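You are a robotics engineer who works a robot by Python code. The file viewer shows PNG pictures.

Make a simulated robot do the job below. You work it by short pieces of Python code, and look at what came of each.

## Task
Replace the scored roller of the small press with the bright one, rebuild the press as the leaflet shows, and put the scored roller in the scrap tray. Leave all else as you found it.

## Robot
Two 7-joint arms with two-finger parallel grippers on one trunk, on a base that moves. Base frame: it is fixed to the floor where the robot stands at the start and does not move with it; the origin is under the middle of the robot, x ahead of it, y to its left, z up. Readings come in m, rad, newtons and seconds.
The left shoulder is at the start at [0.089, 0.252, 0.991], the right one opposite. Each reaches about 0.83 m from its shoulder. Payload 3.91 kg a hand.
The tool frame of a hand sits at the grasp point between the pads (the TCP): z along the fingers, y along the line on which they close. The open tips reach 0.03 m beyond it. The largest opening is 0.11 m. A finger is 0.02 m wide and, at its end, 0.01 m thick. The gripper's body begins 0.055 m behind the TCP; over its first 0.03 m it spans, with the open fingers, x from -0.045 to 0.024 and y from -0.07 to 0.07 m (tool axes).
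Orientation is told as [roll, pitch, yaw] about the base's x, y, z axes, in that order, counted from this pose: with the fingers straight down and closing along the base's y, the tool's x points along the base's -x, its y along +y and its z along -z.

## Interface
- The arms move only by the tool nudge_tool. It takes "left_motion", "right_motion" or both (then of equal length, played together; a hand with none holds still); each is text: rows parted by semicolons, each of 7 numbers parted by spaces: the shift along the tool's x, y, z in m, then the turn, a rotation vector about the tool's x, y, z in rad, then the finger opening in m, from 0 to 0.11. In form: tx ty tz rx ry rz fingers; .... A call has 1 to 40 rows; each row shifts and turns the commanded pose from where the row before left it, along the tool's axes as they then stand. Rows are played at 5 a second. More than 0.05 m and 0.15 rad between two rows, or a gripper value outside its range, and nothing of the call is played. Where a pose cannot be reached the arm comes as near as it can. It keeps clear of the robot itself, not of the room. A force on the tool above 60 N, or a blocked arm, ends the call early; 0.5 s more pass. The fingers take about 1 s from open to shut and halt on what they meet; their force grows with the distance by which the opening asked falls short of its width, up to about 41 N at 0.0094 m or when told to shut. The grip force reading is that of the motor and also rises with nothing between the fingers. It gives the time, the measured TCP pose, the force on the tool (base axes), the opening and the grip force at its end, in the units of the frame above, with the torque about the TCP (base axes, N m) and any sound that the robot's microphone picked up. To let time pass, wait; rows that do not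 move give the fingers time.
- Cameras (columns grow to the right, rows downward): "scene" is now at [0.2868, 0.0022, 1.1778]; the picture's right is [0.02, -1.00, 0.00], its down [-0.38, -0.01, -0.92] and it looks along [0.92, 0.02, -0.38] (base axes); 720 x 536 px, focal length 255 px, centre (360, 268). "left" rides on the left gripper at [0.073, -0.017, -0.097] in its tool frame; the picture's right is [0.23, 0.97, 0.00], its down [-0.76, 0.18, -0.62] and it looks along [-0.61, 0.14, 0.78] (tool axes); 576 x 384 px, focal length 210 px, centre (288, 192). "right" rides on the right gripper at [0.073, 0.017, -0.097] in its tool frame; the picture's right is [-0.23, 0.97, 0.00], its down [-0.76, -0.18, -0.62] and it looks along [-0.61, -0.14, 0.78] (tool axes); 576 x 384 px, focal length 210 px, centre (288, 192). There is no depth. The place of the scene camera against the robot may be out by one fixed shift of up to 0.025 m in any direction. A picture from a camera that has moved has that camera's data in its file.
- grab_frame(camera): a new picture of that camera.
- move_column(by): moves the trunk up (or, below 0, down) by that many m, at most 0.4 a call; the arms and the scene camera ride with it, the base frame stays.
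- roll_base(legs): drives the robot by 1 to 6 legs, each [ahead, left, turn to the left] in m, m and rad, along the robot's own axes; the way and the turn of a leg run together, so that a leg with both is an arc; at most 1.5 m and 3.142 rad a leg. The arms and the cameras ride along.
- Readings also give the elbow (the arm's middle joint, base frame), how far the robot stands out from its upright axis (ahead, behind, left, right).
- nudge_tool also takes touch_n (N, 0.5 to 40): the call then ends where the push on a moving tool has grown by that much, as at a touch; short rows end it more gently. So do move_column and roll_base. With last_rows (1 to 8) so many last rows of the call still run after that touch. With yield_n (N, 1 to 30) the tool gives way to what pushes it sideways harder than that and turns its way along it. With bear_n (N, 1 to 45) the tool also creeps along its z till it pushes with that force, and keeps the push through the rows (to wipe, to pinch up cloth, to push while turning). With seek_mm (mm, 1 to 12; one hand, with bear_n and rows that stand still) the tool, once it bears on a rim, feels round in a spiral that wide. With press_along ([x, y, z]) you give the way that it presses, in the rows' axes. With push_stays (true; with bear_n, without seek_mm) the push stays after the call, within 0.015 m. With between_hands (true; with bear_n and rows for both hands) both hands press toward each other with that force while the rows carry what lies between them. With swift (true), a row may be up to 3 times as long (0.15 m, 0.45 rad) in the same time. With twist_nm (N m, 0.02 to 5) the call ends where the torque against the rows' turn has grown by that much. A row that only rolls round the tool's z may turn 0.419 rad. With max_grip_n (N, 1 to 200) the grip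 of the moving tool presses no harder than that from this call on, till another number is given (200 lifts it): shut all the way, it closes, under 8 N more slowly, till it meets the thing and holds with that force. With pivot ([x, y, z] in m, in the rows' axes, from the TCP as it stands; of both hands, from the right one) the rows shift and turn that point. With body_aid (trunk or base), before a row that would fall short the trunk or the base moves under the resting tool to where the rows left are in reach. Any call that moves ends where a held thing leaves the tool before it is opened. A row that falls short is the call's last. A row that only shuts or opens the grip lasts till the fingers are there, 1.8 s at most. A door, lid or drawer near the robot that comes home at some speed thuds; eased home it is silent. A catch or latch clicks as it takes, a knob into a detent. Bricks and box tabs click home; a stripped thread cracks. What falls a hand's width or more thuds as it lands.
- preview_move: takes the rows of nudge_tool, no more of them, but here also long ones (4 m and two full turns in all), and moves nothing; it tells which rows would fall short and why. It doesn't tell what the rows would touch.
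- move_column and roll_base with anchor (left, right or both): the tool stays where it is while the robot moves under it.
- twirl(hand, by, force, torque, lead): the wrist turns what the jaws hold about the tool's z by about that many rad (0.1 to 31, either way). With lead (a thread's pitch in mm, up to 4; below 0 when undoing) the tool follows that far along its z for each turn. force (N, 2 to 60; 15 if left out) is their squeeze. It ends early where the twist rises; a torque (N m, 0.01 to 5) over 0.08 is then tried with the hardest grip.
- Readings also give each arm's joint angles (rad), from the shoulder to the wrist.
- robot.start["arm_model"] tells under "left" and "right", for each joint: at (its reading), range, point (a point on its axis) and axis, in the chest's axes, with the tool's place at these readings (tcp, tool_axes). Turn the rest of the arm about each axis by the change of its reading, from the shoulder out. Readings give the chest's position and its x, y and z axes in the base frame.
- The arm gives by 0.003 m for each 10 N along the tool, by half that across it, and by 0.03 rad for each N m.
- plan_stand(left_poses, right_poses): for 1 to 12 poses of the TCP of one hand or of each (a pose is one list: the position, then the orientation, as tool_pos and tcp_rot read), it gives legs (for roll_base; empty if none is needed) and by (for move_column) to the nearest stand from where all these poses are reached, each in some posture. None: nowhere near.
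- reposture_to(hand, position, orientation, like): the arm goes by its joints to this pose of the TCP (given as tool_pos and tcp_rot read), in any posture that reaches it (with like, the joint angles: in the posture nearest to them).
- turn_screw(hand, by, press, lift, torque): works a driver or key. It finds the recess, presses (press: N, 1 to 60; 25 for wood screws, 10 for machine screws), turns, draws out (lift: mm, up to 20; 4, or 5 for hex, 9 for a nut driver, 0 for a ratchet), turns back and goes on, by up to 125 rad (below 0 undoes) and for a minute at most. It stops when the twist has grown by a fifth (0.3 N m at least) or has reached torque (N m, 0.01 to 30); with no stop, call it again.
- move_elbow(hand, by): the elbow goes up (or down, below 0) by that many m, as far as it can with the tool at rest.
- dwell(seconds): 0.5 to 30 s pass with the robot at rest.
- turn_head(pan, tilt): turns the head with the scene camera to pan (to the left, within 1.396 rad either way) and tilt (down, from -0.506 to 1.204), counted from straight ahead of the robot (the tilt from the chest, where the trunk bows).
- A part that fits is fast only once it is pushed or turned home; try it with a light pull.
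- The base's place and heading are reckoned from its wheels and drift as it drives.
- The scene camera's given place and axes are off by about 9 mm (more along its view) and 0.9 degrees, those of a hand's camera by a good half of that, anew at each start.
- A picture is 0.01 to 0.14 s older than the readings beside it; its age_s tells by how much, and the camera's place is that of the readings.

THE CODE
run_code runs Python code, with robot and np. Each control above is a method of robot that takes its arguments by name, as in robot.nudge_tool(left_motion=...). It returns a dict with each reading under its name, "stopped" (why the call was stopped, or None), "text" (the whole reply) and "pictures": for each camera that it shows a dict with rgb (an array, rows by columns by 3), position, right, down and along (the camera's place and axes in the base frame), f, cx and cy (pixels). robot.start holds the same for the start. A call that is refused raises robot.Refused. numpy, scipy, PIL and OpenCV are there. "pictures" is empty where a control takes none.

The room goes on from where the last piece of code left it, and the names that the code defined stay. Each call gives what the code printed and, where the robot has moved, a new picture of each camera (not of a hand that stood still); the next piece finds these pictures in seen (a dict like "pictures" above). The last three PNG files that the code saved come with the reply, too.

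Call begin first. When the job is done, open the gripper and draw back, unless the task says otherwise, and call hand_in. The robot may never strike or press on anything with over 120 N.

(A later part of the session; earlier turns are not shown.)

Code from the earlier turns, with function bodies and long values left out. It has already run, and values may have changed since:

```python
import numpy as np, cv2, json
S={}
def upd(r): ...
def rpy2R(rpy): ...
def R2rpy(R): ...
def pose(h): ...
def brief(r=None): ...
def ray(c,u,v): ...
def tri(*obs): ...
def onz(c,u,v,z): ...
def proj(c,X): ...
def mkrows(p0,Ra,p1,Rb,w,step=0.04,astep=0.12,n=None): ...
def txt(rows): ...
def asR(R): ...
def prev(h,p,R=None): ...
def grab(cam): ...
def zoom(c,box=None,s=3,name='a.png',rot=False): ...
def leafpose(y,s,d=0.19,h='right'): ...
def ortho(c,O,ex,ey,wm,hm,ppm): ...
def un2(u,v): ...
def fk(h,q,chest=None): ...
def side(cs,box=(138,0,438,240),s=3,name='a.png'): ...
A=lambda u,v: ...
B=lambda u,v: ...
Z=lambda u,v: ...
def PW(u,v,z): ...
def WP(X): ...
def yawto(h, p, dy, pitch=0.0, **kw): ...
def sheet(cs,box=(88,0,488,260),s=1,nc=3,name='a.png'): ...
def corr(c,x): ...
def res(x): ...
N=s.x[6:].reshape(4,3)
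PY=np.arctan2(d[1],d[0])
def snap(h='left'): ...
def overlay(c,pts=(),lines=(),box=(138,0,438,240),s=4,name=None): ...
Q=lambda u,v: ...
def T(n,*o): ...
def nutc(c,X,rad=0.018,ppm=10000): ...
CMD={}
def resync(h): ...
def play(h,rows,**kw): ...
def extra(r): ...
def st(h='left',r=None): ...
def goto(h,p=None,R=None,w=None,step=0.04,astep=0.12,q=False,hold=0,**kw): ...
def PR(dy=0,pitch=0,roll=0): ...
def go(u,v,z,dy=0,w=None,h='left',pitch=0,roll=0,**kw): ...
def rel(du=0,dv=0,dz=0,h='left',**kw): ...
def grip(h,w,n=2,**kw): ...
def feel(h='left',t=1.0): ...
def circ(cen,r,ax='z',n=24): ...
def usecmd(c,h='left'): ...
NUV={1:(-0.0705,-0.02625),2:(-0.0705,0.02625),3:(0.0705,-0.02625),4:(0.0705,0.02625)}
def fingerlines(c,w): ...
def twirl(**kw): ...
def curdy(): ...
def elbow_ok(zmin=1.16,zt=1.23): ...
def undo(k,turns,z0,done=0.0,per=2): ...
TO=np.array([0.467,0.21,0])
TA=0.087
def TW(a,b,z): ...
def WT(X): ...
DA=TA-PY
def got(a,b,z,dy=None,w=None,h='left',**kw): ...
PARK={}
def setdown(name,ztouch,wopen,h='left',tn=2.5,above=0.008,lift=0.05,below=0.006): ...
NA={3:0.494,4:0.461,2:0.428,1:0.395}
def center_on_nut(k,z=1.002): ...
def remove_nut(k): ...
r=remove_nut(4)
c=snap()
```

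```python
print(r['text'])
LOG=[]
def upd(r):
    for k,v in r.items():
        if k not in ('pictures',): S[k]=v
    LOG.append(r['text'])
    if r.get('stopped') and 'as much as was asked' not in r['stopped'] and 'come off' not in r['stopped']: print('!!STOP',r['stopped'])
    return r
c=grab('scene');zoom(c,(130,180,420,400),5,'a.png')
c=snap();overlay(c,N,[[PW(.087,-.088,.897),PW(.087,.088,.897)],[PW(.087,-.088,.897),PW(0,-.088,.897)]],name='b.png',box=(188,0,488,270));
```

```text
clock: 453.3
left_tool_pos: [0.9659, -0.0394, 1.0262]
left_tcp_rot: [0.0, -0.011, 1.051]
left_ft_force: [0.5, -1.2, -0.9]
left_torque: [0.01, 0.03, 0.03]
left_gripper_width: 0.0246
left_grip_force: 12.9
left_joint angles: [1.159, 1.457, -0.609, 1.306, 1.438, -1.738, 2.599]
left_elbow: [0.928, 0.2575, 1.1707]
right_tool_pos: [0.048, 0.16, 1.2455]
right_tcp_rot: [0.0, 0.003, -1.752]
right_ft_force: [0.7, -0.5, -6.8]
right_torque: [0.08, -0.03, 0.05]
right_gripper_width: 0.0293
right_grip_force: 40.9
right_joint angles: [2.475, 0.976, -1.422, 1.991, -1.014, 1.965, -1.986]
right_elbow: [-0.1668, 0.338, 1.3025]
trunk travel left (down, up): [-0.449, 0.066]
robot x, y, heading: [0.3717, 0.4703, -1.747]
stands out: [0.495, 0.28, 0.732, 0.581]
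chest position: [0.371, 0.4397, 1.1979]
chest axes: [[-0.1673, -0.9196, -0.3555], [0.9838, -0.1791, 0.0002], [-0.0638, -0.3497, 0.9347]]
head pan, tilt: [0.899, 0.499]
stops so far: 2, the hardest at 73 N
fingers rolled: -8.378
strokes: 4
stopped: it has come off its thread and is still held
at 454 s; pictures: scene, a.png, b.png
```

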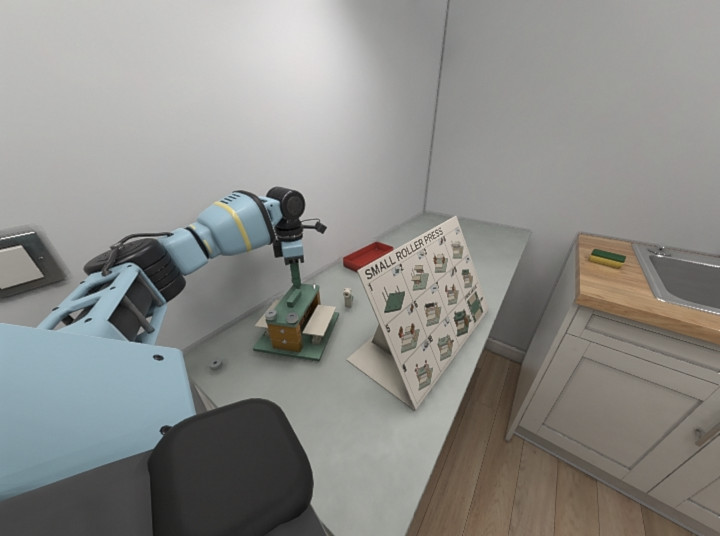

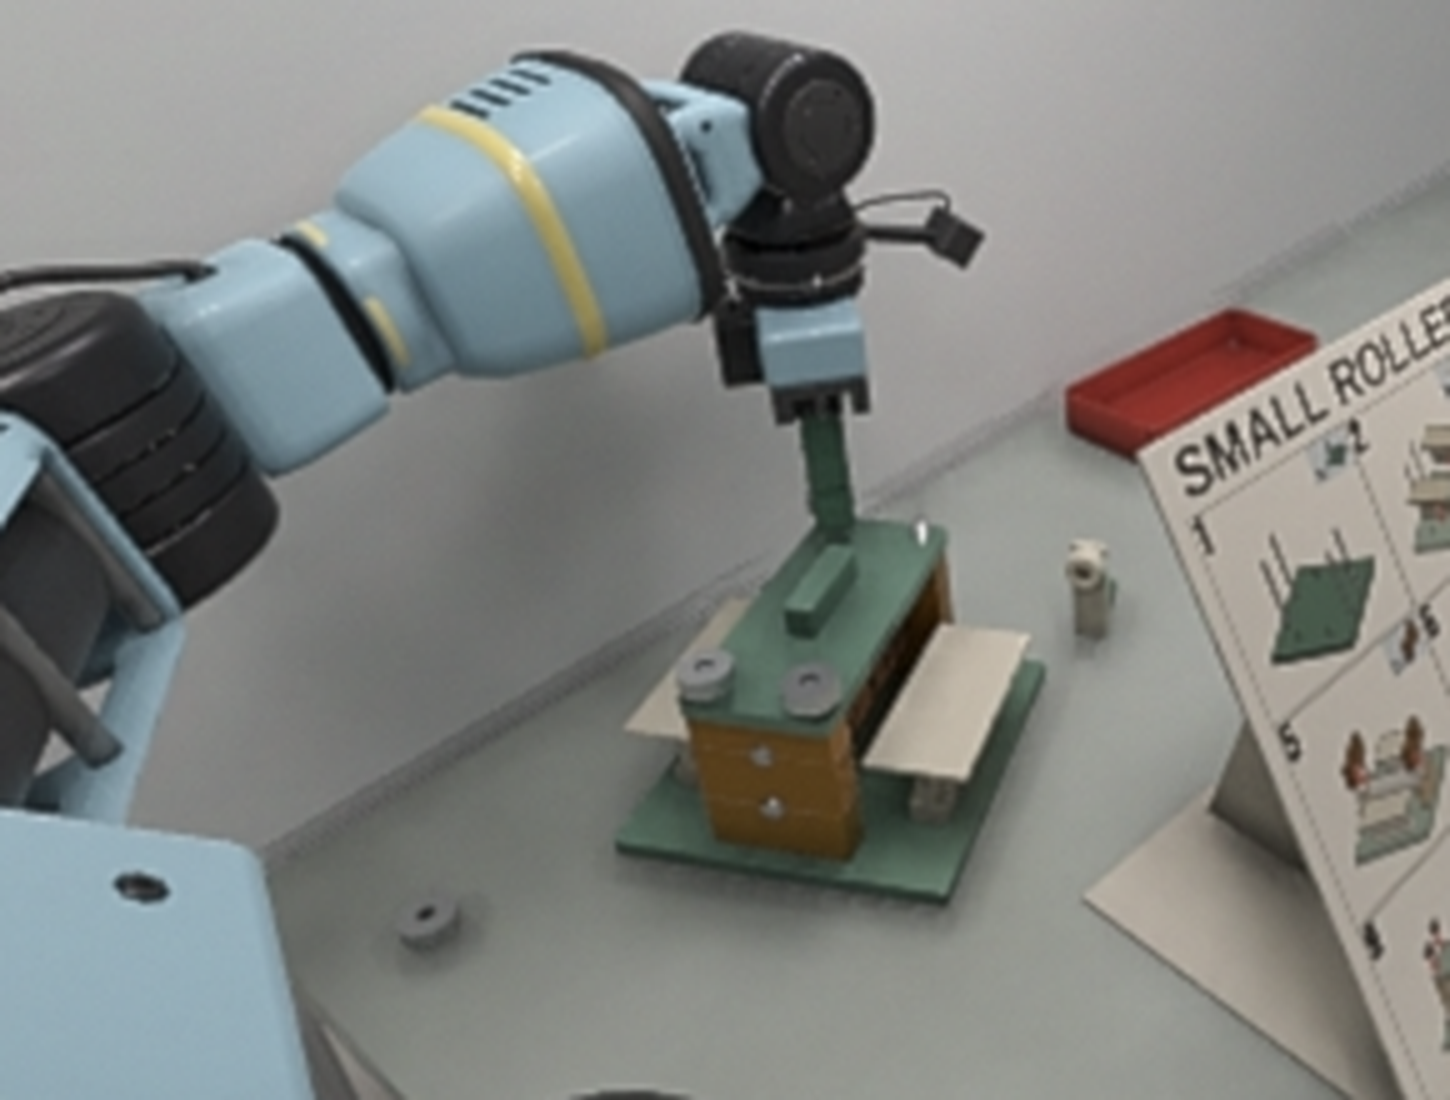

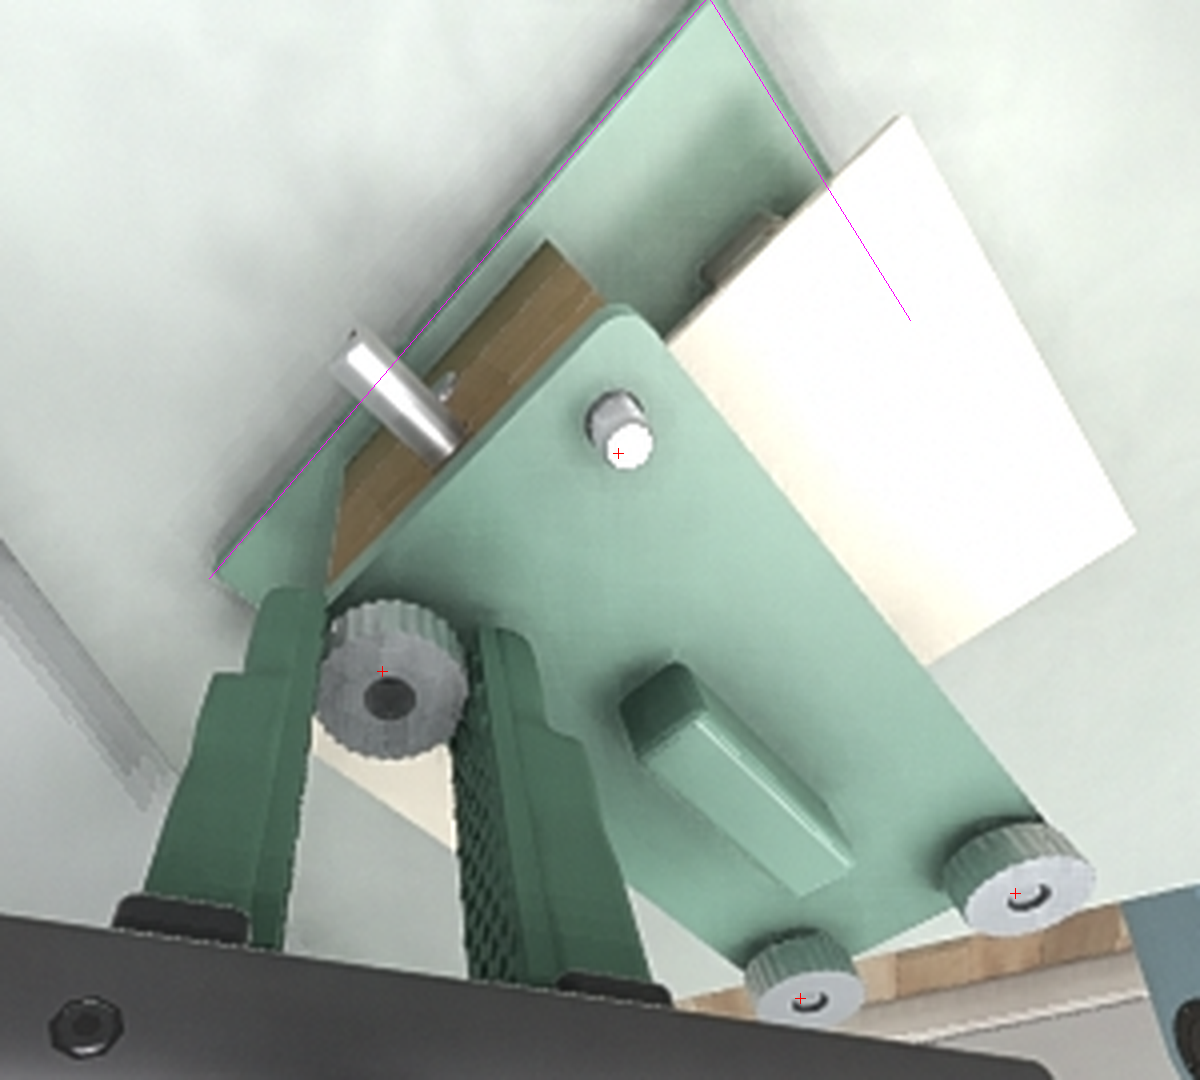

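```python
def undo(k,turns,z0,done=0.0,per=2):
    while done<turns:
        go(*NUV[k],z0+0.00125*done,0.0,w=0.038,q=True,hold=1,touch_n=6)
        r=twirl(by=-2*np.pi*per,force=15,lead=-1.25);done+=per
        if S['left_gripper_width']<0.03 or r['stopped']: break
    return r
def park_nut(k):
    grip('left',0.0,2,max_grip_n=25)
    r=rel(dz=0.012,step=0.002,touch_n=5)
    if r['stopped']: return False
    rel(dz=1.07-CMD['left'][0][2],step=0.015,q=True)
    got(NA[k],0.045,1.07,q=True)
    return setdown('n%d'%k,0.915,0.038)
park_nut(4)
sheet(PARK['n4'][2:],box=(238,130,338,210),s=6,nc=2)
```

```text
l uvz [0.0701 0.023  1.0261] rpy [-0.002 -0.012  2.093] F [-0.2  0.3 -0.4] T [-0.02  0.01  0.01] w 0.0245 g 25.4 el [0.928, 0.2575, 1.1707] 
l uvz [0.0707 0.0245 1.0389] rpy [-0.002 -0.012  2.093] F [ 0.   0.4 -0.7] T [ 0.01 -0.01 -0.03] w 0.0245 g 25.4 el [0.9275, 0.2558, 1.1712] 
l uvz [-0.1594  0.118   0.9104] rpy [ 0.    -0.001  1.132] F [-0.1 -0.  -0.5] T [ 0.03  0.02 -0.02] w 0.0245 g 25.6 el [0.9269, 0.4613, 1.2705] stopped in row 13 (left hand): the force on the tool changed by as much as was asked; the commanded pose now lies on the row's line, as far along as the tool got
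l uvz [-0.1595  0.1183  0.9105] rpy [ 0.    -0.001  1.132] F [ 0.2 -0.1 -0.8] T [ 0.01 -0.02  0.02] w 0.0383 g 0.1 el [0.9269, 0.4613, 1.2705]
at 468 s; pictures: scene, left, a.png
```

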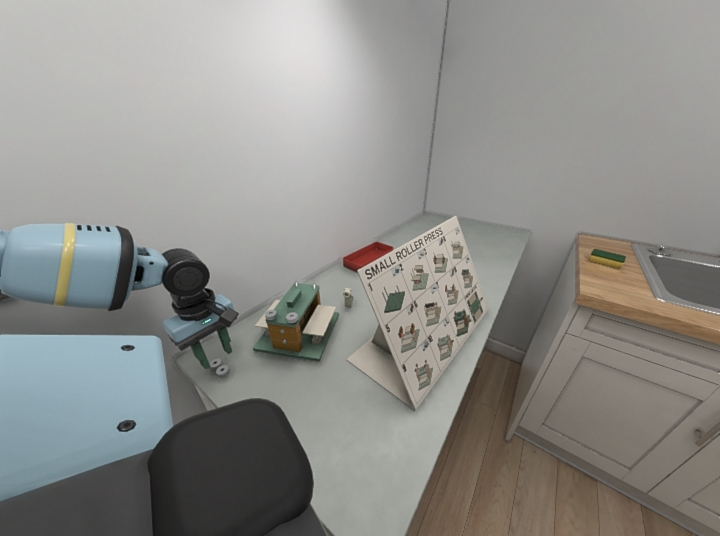

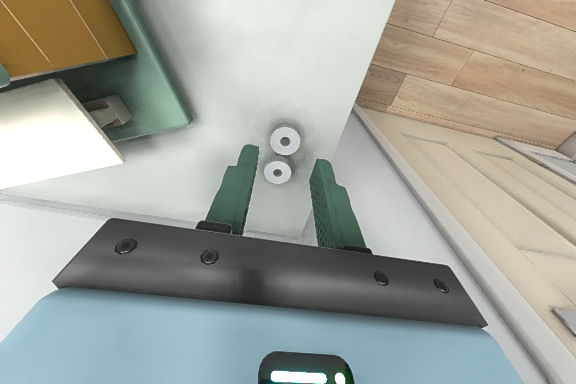

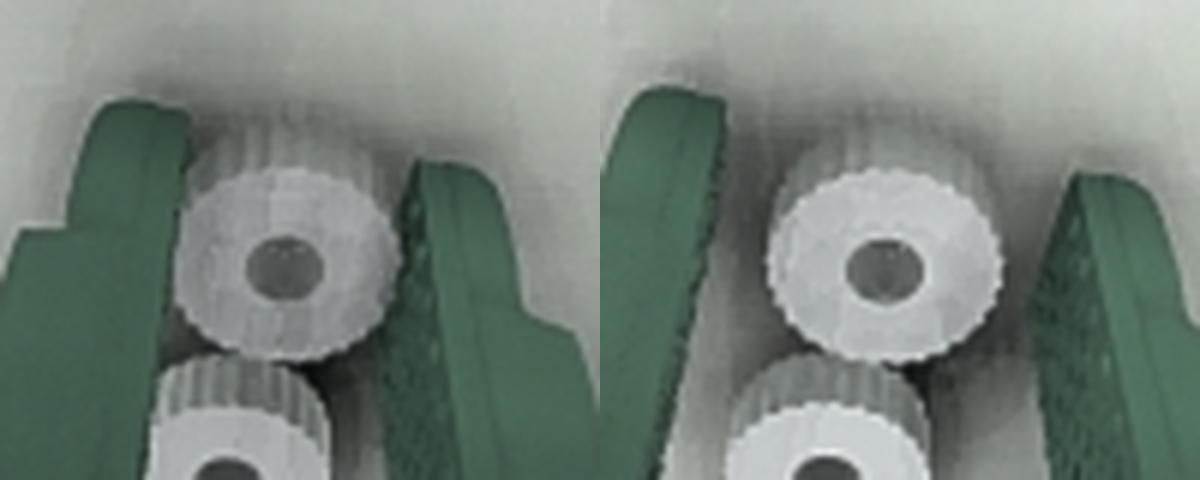

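```python
r=remove_nut(2)
c=snap();sheet([c],box=(218,110,358,220),s=5,nc=1);print([l for l in S['text'].split('\n') if 'stops' in l])
```

```text
nut seen [-0.0713  0.0257  1.002 ] model (-0.0705, 0.02625)
l uvz [-0.0688  0.0261  1.0175] rpy [-0.    -0.005 -0.   ] F [ 0.4 -2.5  0.2] T [-0.04  0.01  0.04] w 0.0248 g 40.9 el [0.9457, 0.3834, 1.2528] 
l uvz [-0.0688  0.0261  1.0175] rpy [ 0.001 -0.005  0.097] F [ 3.4 -1.9  0.6] T [ 0.01  0.01 -0.1 ] w 0.0248 g 41.7 el [0.9418, 0.3846, 1.2581] 
l uvz [-0.0688  0.0261  1.0176] rpy [-0.001 -0.006  0.597] F [ 2.8 -1.5 -0.2] T [ 0.01 -0.01 -0.04] w 0.0248 g 40.8 el [0.9426, 0.3856, 1.2561] 
l uvz [-0.0715  0.0271  1.0179] rpy [ 0.002 -0.006  0.598] F [-0.2 -0.3 -0.3] T [ 0.01  0.04 -0.02] w 0.0388 g 0.1 el [0.945, 0.3846, 1.2577] 
l uvz [-0.0691  0.0257  1.0219] rpy [ 0.007 -0.011  0.002] F [ 0.5  0.1 -0.3] T [0.03 0.01 0.  ] w 0.0388 g 0.0 el [0.9236, 0.3744, 1.3156] fingers rolled: -12.566 | strokes: 6
l uvz [-0.0698  0.0259  1.0268] rpy [-0.006  0.002  2.62 ] F [ 0.1  0.5 -1.4] T [ 0.02 -0.04 -0.02] w 0.0247 g 11.6 el [0.8444, 0.3047, 1.4242] fingers rolled: -8.901 | strokes: 4 | stopped: it has come off its thread and is still held
['stops so far: 2, the hardest at 73 N']
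at 574 s; pictures: scene, left, a.png
```

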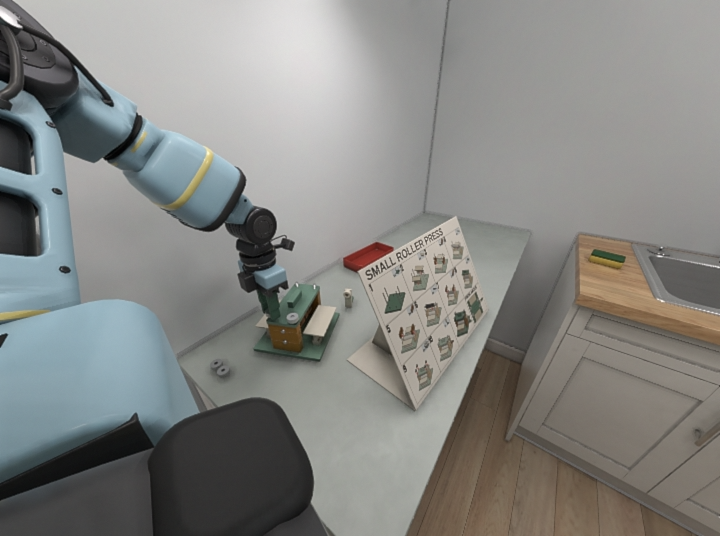

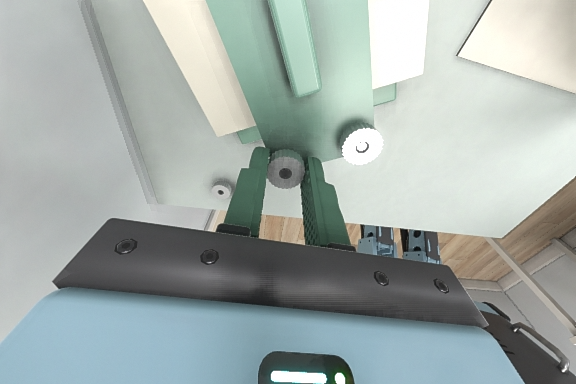

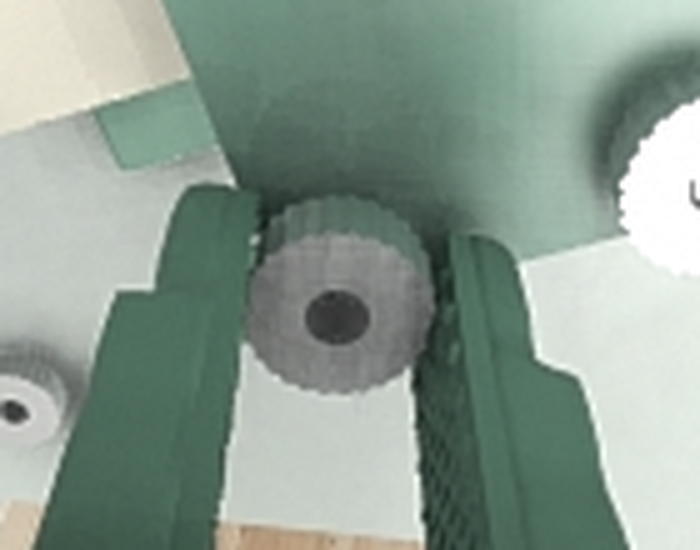

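```python
ok=park_nut(2);print(ok,S['left_joint angles'])
if ok:
    r=remove_nut(1)
    c=snap();sheet([PARK['n2'][3],c],box=(218,110,358,220),s=5,nc=2);print([l for l in S['text'].split('\n') if 'stops' in l],S['left_joint angles'])
```

```text
l uvz [-0.07    0.026   1.0264] rpy [-0.006  0.     2.62 ] F [-0.2  0.6 -0.5] T [-0.02  0.02  0.  ] w 0.0244 g 24.6 el [0.8436, 0.3066, 1.4249] 
l uvz [-0.07    0.026   1.0389] rpy [-0.006  0.     2.62 ] F [ 0.4  0.7 -0.4] T [-0.    0.01  0.02] w 0.0244 g 25.1 el [0.8372, 0.3103, 1.4278] 
l uvz [-0.1735  0.0877  0.9122] rpy [0.001 0.002 1.131] F [-0.  -0.2  0.5] T [ 0.03 -0.02 -0.03] w 0.0244 g 25.1 el [0.923, 0.4274, 1.3119] stopped in row 13 (left hand): the force on the tool changed by as much as was asked; the commanded pose now lies on the row's line, as far along as the tool got
l uvz [-0.1735  0.0874  0.9122] rpy [0.001 0.002 1.131] F [-0.9  0.4  0.5] T [-0.02 -0.02 -0.04] w 0.0381 g 0.0 el [0.9207, 0.4272, 1.3127] 
True [1.121, 2.26, -1.361, 2.236, 1.717, -0.927, 1.82]
nut seen [-0.07   -0.0253  1.002 ] model (-0.0705, -0.02625)
l uvz [-0.0702 -0.027   1.0166] rpy [ 0.007 -0.003  0.002] F [0.3 2.7 1.3] T [0.03 0.04 0.  ] w 0.0243 g 41.3 el [0.9395, 0.3489, 1.2681] 
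l uvz [-0.0703 -0.027   1.0166] rpy [ 0.005 -0.003  0.089] F [-0.2  3.   0. ] T [ 0.24  0.06 -0.05] w 0.0243 g 41.4 el [0.9399, 0.3454, 1.269] 
l uvz [-0.0703 -0.0268  1.0167] rpy [ 0.005 -0.003  0.596] F [-0.3  0.6 -0.4] T [ 0.01 -0.02 -0.06] w 0.0243 g 41.3 el [0.9399, 0.3454, 1.269] 
l uvz [-0.0702 -0.0271  1.0167] rpy [ 0.005 -0.003  0.596] F [-0.1  0.4 -0.7] T [ 0.01 -0.03 -0.01] w 0.0373 g 0.0 el [0.9388, 0.3449, 1.2654] 
l uvz [-0.0696 -0.0261  1.019 ] rpy [ 0.005 -0.01  -0.   ] F [ 0.2 -0.4  0.1] T [0.02 0.03 0.02] w 0.0385 g 0.1 el [0.9277, 0.3441, 1.3004] fingers rolled: -12.566 | strokes: 6
l uvz [-0.0704 -0.0267  1.028 ] rpy [-0.003 -0.004  2.271] F [-0.5 -0.1 -0.8] T [0.02 0.05 0.01] w 0.0247 g 12.6 el [0.8797, 0.3126, 1.3851] fingers rolled: -8.552 | strokes: 4 | stopped: it has come off its thread and is still held
['stops so far: 2, the hardest at 73 N'] [0.407, 2.238, -0.557, 1.993, 2.103, -0.937, 3.009]
at 691 s; pictures: scene, left, a.png
```

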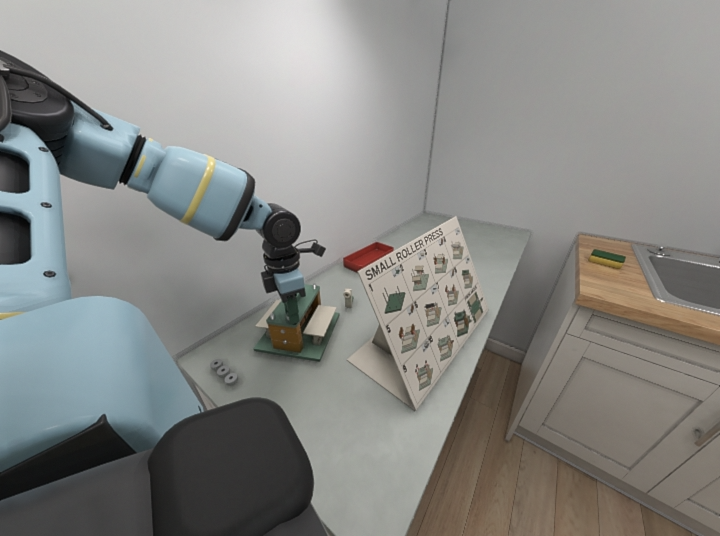

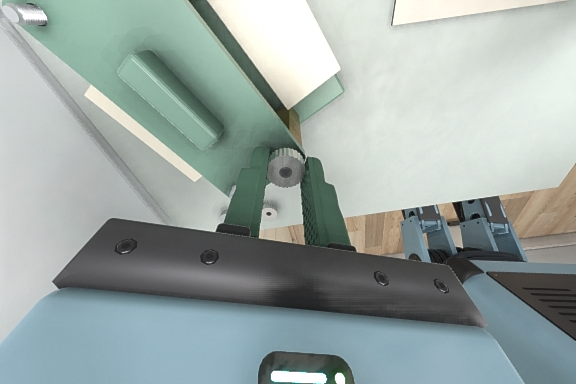

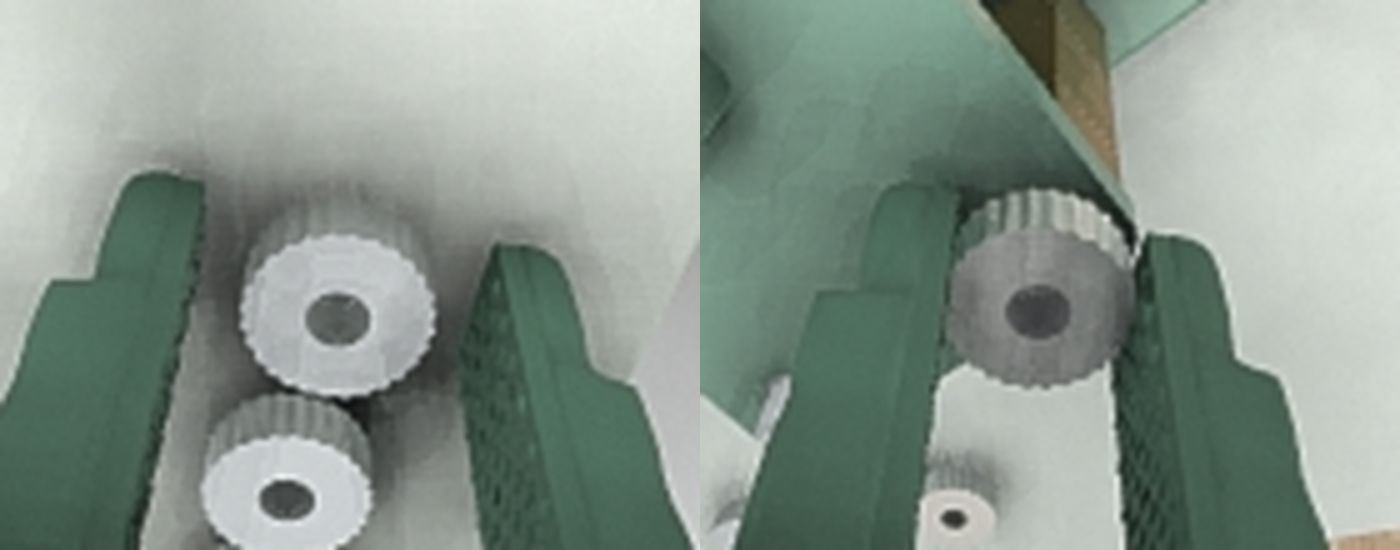

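```python
ok=park_nut(1)
rel(dz=1.07-CMD['left'][0][2],q=True)
go(-0.01,0,1.07,0,w=0.04,hold=1)
c1_=usecmd(snap())
go(0,0,1.045,0,hold=1,step=0.01)
c2_=usecmd(snap())
STUD=[PW(*NUV[k],1.0) for k in(1,2,3,4)]
def rect(u0,u1,v0,v1,z): return [PW(u0,v0,z),PW(u1,v0,z),PW(u1,v1,z),PW(u0,v1,z),PW(u0,v0,z)]
overlay(c1_,STUD,[rect(-.028,.028,-.008,.008,1.003),rect(-.083,.083,-.039,.039,.987)],box=(188,0,408,240),s=5,name='a.png');
```

```text
l uvz [-0.0704 -0.0265  1.0272] rpy [-0.003 -0.004  2.271] F [ 0.3 -0.7  0.3] T [-0.01 -0.01  0.01] w 0.0245 g 25.5 el [0.8797, 0.3126, 1.3851] 
l uvz [-0.0693 -0.0266  1.0399] rpy [-0.003 -0.004  2.271] F [-0.8  0.2 -0.6] T [-0.02  0.02  0.04] w 0.0245 g 25.5 el [0.8783, 0.316, 1.395] 
l uvz [-0.1879  0.0576  0.9126] rpy [ 0.001 -0.002  1.131] F [0. 1. 0.] T [-0.04 -0.02  0.03] w 0.0245 g 25.6 el [0.9231, 0.4186, 1.3097] stopped in row 12 (left hand): the force on the tool changed by as much as was asked; the commanded pose now lies on the row's line, as far along as the tool got
l uvz [-0.188   0.0579  0.9127] rpy [ 0.001 -0.002  1.131] F [ 0.1 -0.3  0.9] T [ 0.01 -0.03  0.  ] w 0.0385 g 0.0 el [0.9224, 0.4221, 1.3112] 
l uvz [-0.0122  0.0015  1.0725] rpy [-0.006 -0.005 -0.004] F [ 0.5 -0.9  0.2] T [ 0.   -0.01  0.03] w 0.0404 g 0.1 el [0.9426, 0.3283, 1.2449] 
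l uvz [-0.0001 -0.      1.0447] rpy [ 0.001 -0.002 -0.003] F [ 0.4 -0.5  0.5] T [0.01 0.01 0.02] w 0.0404 g 0.1 el [0.9399, 0.3148, 1.2334]
at 711 s; pictures: scene, left, a.png
```

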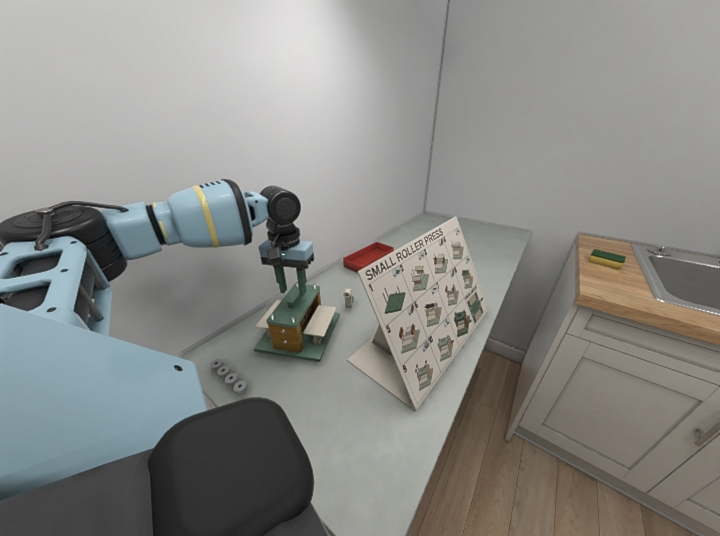

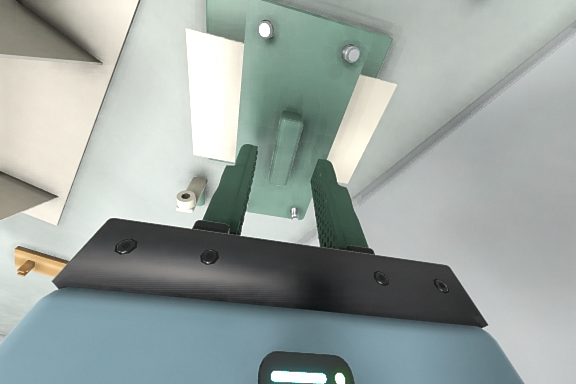

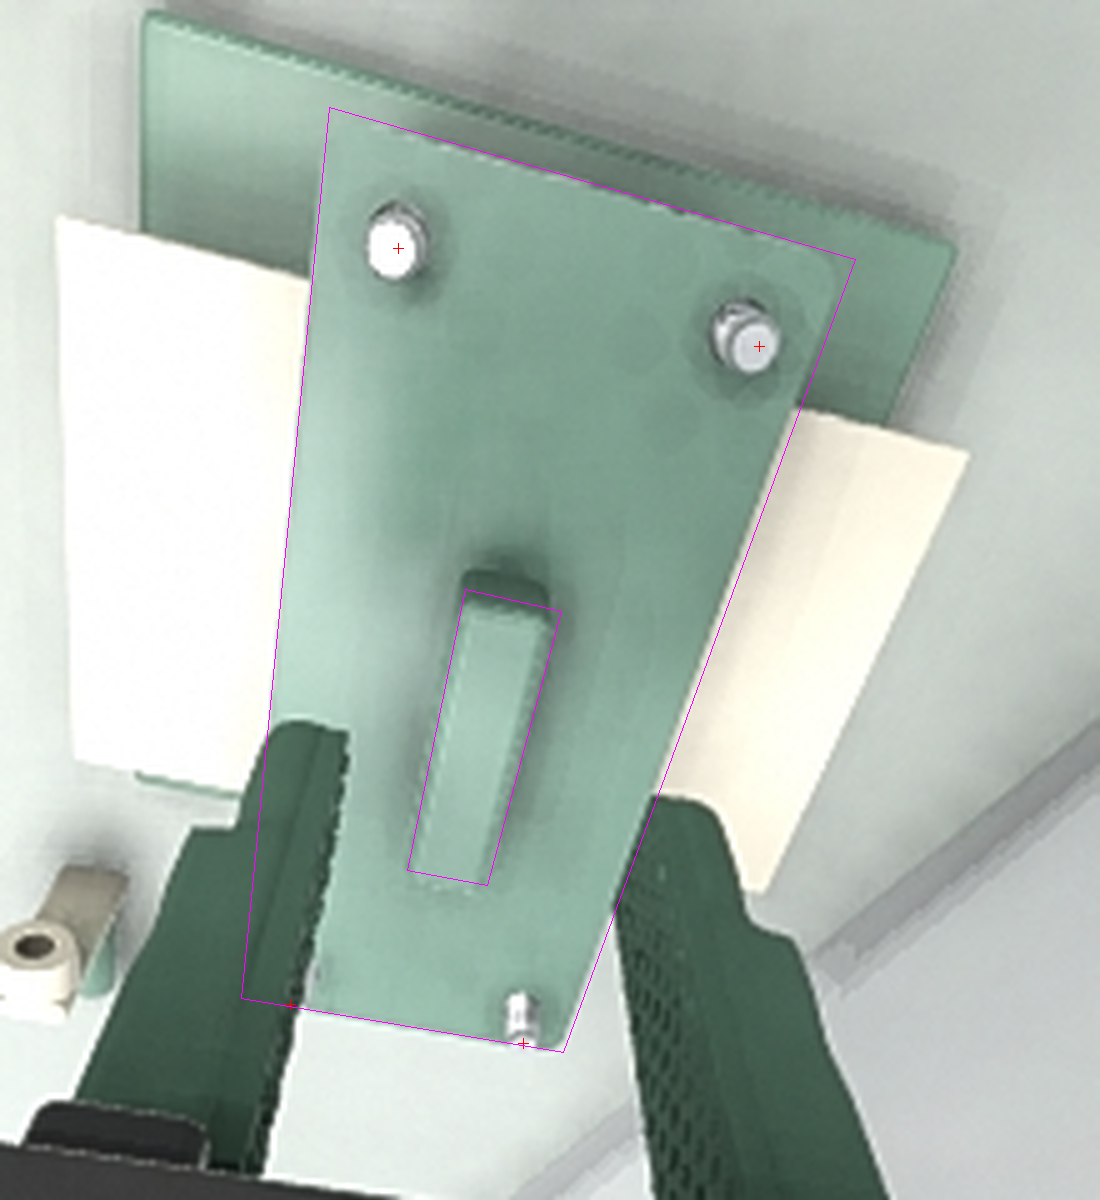

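```python
go(0,-0.0005,1.0175,0,w=0.035,step=0.004,touch_n=3,hold=1)
grip('left',0.0,4,max_grip_n=200);F=feel()
HOME={};REF={}
HOME['plate']=WP(CMD['left'][0]);REF['plate']=[usecmd(snap())]
for i in range(5):
    r=rel(dz=0.004,step=0.002,touch_n=8);REF['plate'].append(usecmd(snap()))
    if r['stopped']:break
feel()
sheet(REF['plate'][::2]+[REF['plate'][-1]],box=(208,0,408,250),s=2.4,nc=4)
```

```text
l uvz [-0.0007 -0.0003  1.0167] rpy [ 0.004 -0.002 -0.003] F [-1.   0.1  0.3] T [-0.03 -0.01 -0.02] w 0.0353 g 0.0 el [0.9407, 0.317, 1.2314] 
l uvz [-0.0006 -0.0004  1.0166] rpy [-0.005 -0.003 -0.005] F [ 1.2  0.5 -0.2] T [ 0.07 -0.02 -0.03] w 0.0153 g 40.9 el [0.9398, 0.3172, 1.2329] 
l uvz [-0.0006 -0.0004  1.0166] rpy [-0.005 -0.003 -0.005] F [ 0.3 -0.2 -1. ] T [ 0.03 -0.02  0.02] w 0.0153 g 40.6 el [0.9398, 0.3172, 1.2329] 
l uvz [-0.0002  0.0002  1.0204] rpy [-0.006 -0.002 -0.005] F [ 0.5  0.7 -2.8] T [ 0.01  0.02 -0.04] w 0.0153 g 40.7 el [0.9432, 0.3159, 1.2328] 
l uvz [0.0009 0.0004 1.0261] rpy [-0.006 -0.003 -0.005] F [ 0.8  0.1 -2.1] T [-0.02 -0.01  0.01] w 0.0153 g 40.7 el [0.9432, 0.3159, 1.2328] 
l uvz [0.0006 0.0007 1.0267] rpy [-0.004 -0.001 -0.003] F [ 0.2 -0.2 -2.8] T [ 0.02 -0.01  0.04] w 0.0153 g 40.2 el [0.9432, 0.3159, 1.2328] 
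l uvz [ 0.0007 -0.0001  1.0334] rpy [-0.005 -0.004 -0.004] F [-0.1  0.3 -2.7] T [ 0.02 -0.01  0.03] w 0.0153 g 41.1 el [0.9418, 0.3152, 1.2362] 
l uvz [-0.0015  0.0003  1.0355] rpy [-0.005 -0.004 -0.004] F [-0.4 -0.7 -2.9] T [-0.    0.01  0.01] w 0.0153 g 40.7 el [0.9418, 0.3152, 1.2362] 
l uvz [-0.0016  0.0007  1.0356] rpy [-0.005 -0.004 -0.004] F [ 0.2 -0.1 -2.7] T [-0.02  0.    0.02] w 0.0153 g 40.5 el [0.9417, 0.3212, 1.2353]
at 723 s; pictures: scene, left, a.png
```

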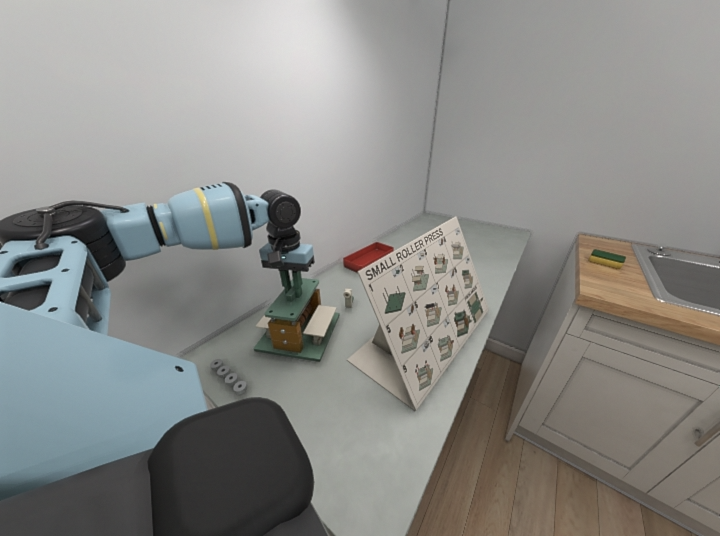

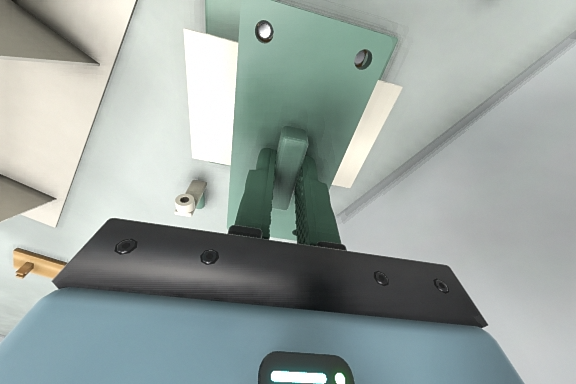

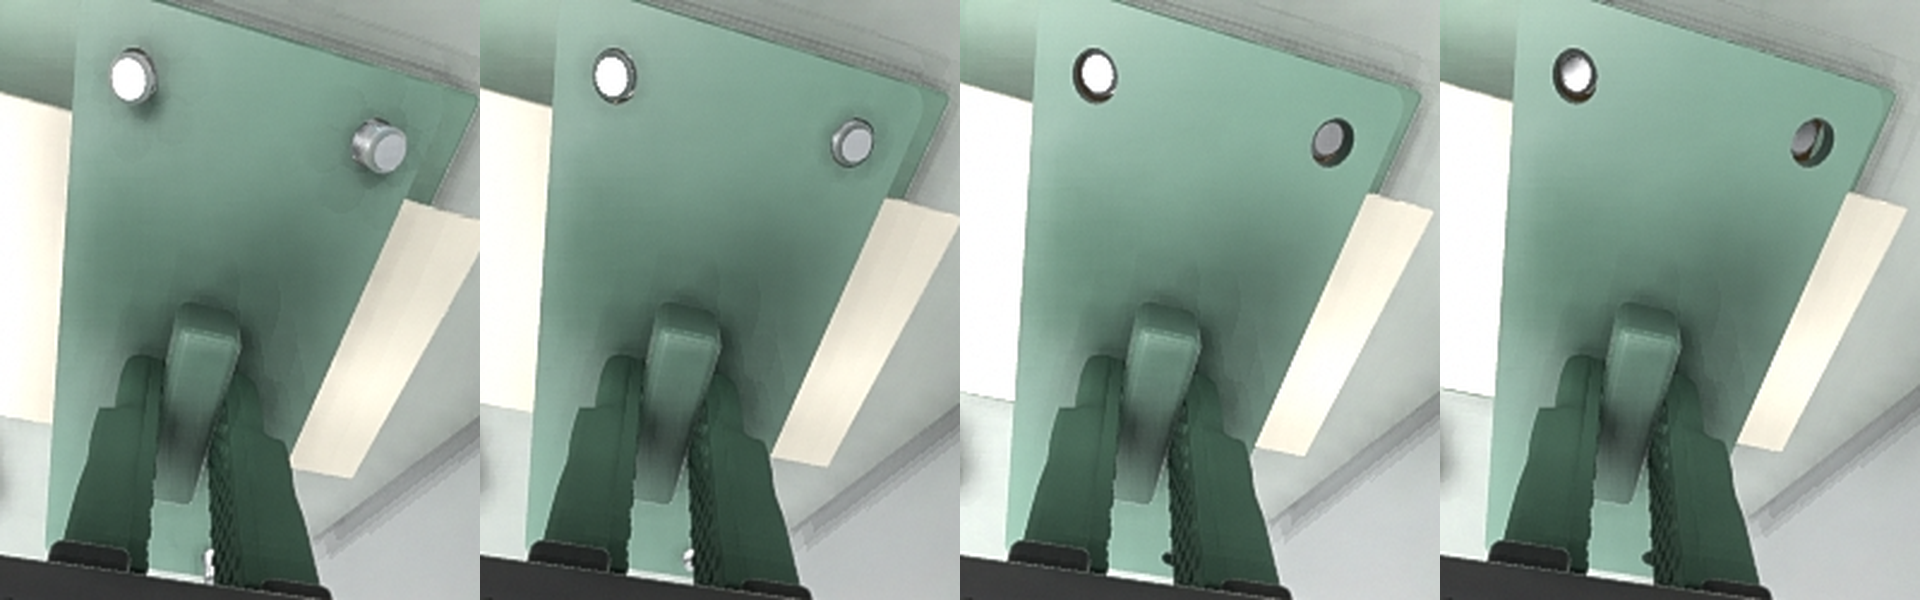

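```python
rel(dz=0.005,step=0.002,touch_n=6,q=True);REF['plate'].append(usecmd(snap()))
rel(dz=0.035,step=0.01,q=True)
got(0.283,0.068,1.07,step=0.03,astep=0.1)
print(S['left_joint angles'])
setdown('plate',0.921,0.04,above=0.012,below=0.012)
```

```text
l uvz [-0.2143 -0.0523  1.0704] rpy [-0.001  0.003  1.133] F [ 0.1  0.8 -3.4] T [ 0.02 -0.    0.01] w 0.0153 g 41.0 el [0.9142, 0.4196, 1.3351] 
[1.084, 2.168, -0.724, 2.496, 1.918, -1.283, 2.311]
l uvz [-0.2108 -0.0538  0.9975] rpy [-0.001  0.005  1.13 ] F [-0.8  0.7 -3. ] T [ 0.01 -0.03 -0.01] w 0.0153 g 41.3 el [0.9235, 0.3874, 1.3165] 
NO TOUCH
at 735 s; pictures: scene, left
```

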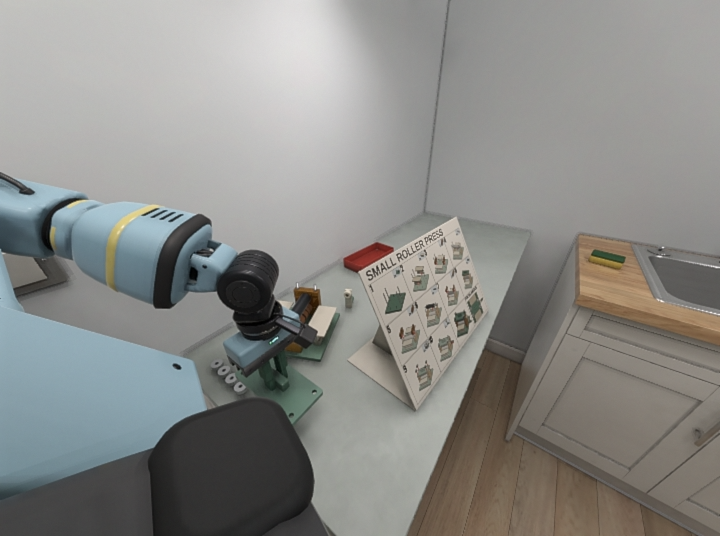

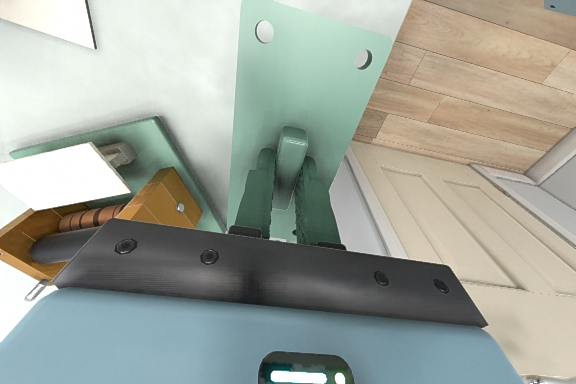

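```python
print(LOG[-2]);print(LOG[-1])
print(WT(CMD['left'][0]))
for q4 in(2.513,2.4,2.2,2.0):
    q=list(S['left_joint angles']);q[3]=q4;a=fk('left',q)[2];print(q4,np.linalg.norm(a[5]-a[1]))
print(a[1])
```

```text
clock: 729.6
left_tool_pos: [0.7565, 0.1631, 1.0205]
left_tcp_rot: [-0.001, 0.003, 0.087]
left_ft_force: [-0.2, -0.5, -3.4]
left_torque: [0.05, 0.02, -0.01]
left_gripper_width: 0.0153
left_grip_force: 41.1
left_joint angles: [1.026, 2.103, -0.853, 2.513, 1.74, -1.176, 2.374]
left_elbow: [0.9234, 0.4001, 1.3236]
left hand out of reach, approached as far as the arm can: row 3 (row 3: joint 4 at its end (1 is at the shoulder); short by 0.01 m and 0.0 rad)
right_tool_pos: [0.0481, 0.1597, 1.2456]
right_tcp_rot: [0.0, 0.003, -1.752]
right_ft_force: [0.2, 0.7, -7.2]
right_torque: [0.04, 0.01, -0.01]
right_gripper_width: 0.0293
right_grip_force: 41.1
right_joint angles: [2.463, 0.979, -1.429, 1.995, -1.019, 1.957, -1.99]
right_elbow: [-0.1665, 0.3399, 1.3037]
left joints allow a turn about the tool's z of: [5.411, -0.873]
trunk travel left (down, up): [-0.451, 0.063]
robot x, y, heading: [0.3717, 0.4703, -1.747]
stands out: [0.412, 0.28, 0.627, 0.581]
chest position: [0.3706, 0.4415, 1.1999]
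chest axes: [[-0.1678, -0.9222, -0.3483], [0.9838, -0.1791, 0.0], [-0.0624, -0.3426, 0.9374]]
head pan, tilt: [0.899, 0.499]
stops so far: 2, the hardest at 73 N
clock: 735.0
left_tool_pos: [0.7566, 0.1639, 0.9975]
left_tcp_rot: [-0.001, 0.005, 0.087]
left_ft_force: [0.2, 1.0, -3.0]
left_torque: [-0.02, -0.02, -0.01]
left_gripper_width: 0.0153
left_grip_force: 41.3
left_joint angles: [0.988, 2.07, -0.909, 2.513, 1.649, -1.124, 2.407]
left_elbow: [0.9235, 0.3874, 1.3165]
right_tool_pos: [0.0481, 0.1599, 1.2455]
right_tcp_rot: [0.0, 0.003, -1.752]
right_ft_force: [-1.0, -0.5, -7.0]
right_torque: [0.06, -0.01, -0.01]
right_gripper_width: 0.0293
right_grip_force: 40.4
right_joint angles: [2.463, 0.979, -1.429, 1.997, -1.019, 1.957, -1.99]
right_elbow: [-0.1665, 0.3399, 1.3037]
left joints allow a turn about the tool's z of: [5.411, -0.524]
trunk travel left (down, up): [-0.451, 0.063]
robot x, y, heading: [0.3717, 0.4703, -1.747]
stands out: [0.412, 0.28, 0.631, 0.581]
chest position: [0.3706, 0.4417, 1.1999]
chest axes: [[-0.1679, -0.9223, -0.3481], [0.9838, -0.1791, 0.0001], [-0.0624, -0.3425, 0.9374]]
head pan, tilt: [0.899, 0.499]
stops so far: 2, the hardest at 73 N
[0.283 0.068 0.909]
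2.513 0.25607921442450876
2.4 0.28881726520489936
2.2 0.3445195862611362
2.0 0.396847254613047
[0.6152 0.3781 1.193 ]
at 735 s; pictures: none, as the robot has not moved
```

```python
_play=play
class Short(Exception): pass
def play(h,rows,**kw):
    r=_play(h,rows,**kw)
    if 'out of reach' in r['text'] or np.linalg.norm(pose(h)[0]-CMD[h][0])>0.008:
        resync(h);raise Short([l for l in r['text'].split('\n') if 'reach' in l or 'stop' in l])
    return r
resync('left')
r=upd(robot.move_column(by=0.058));resync('left');resync('right');st('left',r);print(S['chest position'],fk('left',S['left_joint angles'])[2][1])
got(0.29,0.082,1.0,step=0.02);print(S['left_joint angles'])
setdown('plate',0.921,0.04,above=0.012,below=0.012)
```

```text
l uvz [-0.2101 -0.0543  1.055 ] rpy [0.002 0.001 1.131] F [ 0.6  0.8 -2.4] T [0.01 0.03 0.02] w 0.0153 g 41.0 el [0.9328, 0.3846, 1.3742] 
[0.3777, 0.4778, 1.2574] [0.6221 0.4132 1.2544]
l uvz [-0.2012 -0.0538  0.998 ] rpy [0.    0.003 1.131] F [ 0.1 -0.1 -3.3] T [ 0.   -0.01  0.  ] w 0.0153 g 40.9 el [0.9401, 0.3587, 1.3366] 
[0.457, 1.868, -0.74, 2.353, 1.482, -1.077, 2.489]
l uvz [-0.199  -0.0513  0.9189] rpy [-0.002  0.     1.131] F [-0.1  0.5 -2.1] T [ 0.07 -0.06 -0.02] w 0.0153 g 41.4 el [0.9479, 0.3376, 1.277] stopped in row 17 (left hand): the force on the tool changed by as much as was asked; the commanded pose now lies on the row's line, as far along as the tool got
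l uvz [-0.1989 -0.0519  0.919 ] rpy [-0.002  0.     1.131] F [-1.2 -0.5 -0.1] T [-0.04  0.03  0.02] w 0.0402 g 0.0 el [0.9467, 0.3396, 1.2724]
at 746 s; pictures: scene, right, left
```

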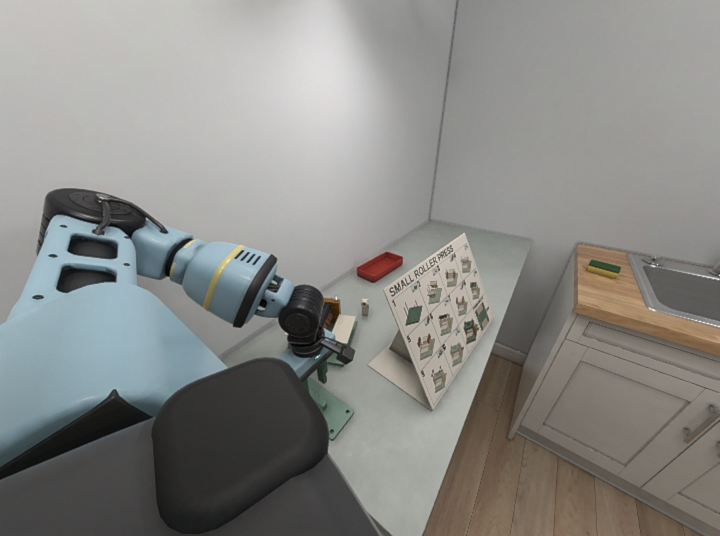

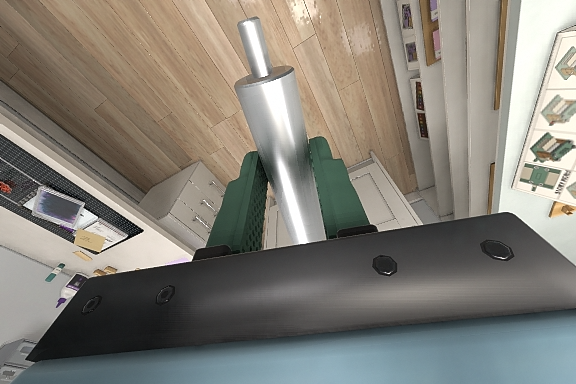

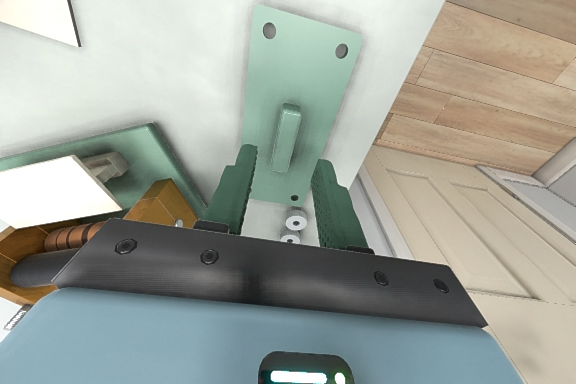

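```python
rel(dz=1.06-CMD['left'][0][2],q=True)
go(-0.01,0,1.06,1.57,w=0.1,hold=1);O1=usecmd(snap())
go(-0.01,0,1.06,0,hold=1);O2=usecmd(snap())
go(-0.07,0,1.05,0,hold=1);O3=usecmd(snap())
def box3(u0,u1,v0,v1,z0,z1): return [rect(u0,u1,v0,v1,z0),rect(u0,u1,v0,v1,z1)]
L=[rect(.0625,.0785,-.0365,.0365,.981),rect(-.0625,-.0785,-.0365,.0365,.981),circ((.059,0,.959),.016,'u'),circ((-.059,0,.959),.016,'u')]
overlay(O1,STUD,L,box=(138,0,458,220),s=5,name='a.png');overlay(O2,STUD,L,box=(188,0,408,240),s=5,name='b.png');
```

```text
l uvz [-0.0099 -0.0001  1.0604] rpy [0.005 0.002 1.571] F [-0.3 -0.2  0. ] T [0.   0.   0.03] w 0.0997 g 0.1 el [0.9432, 0.3264, 1.2464] 
l uvz [-0.0097 -0.0009  1.0611] rpy [ 0.004  0.004 -0.008] F [ 0.4 -0.6 -0.7] T [-0.   -0.02 -0.02] w 0.0997 g 0.1 el [0.9433, 0.3219, 1.242] 
l uvz [-0.0685 -0.0019  1.0505] rpy [0.005 0.001 0.001] F [0.3 0.3 0.6] T [-0.01  0.01 -0.01] w 0.0997 g 0.1 el [0.937, 0.3531, 1.3366]
at 754 s; pictures: scene, left, a.png, b.png
```

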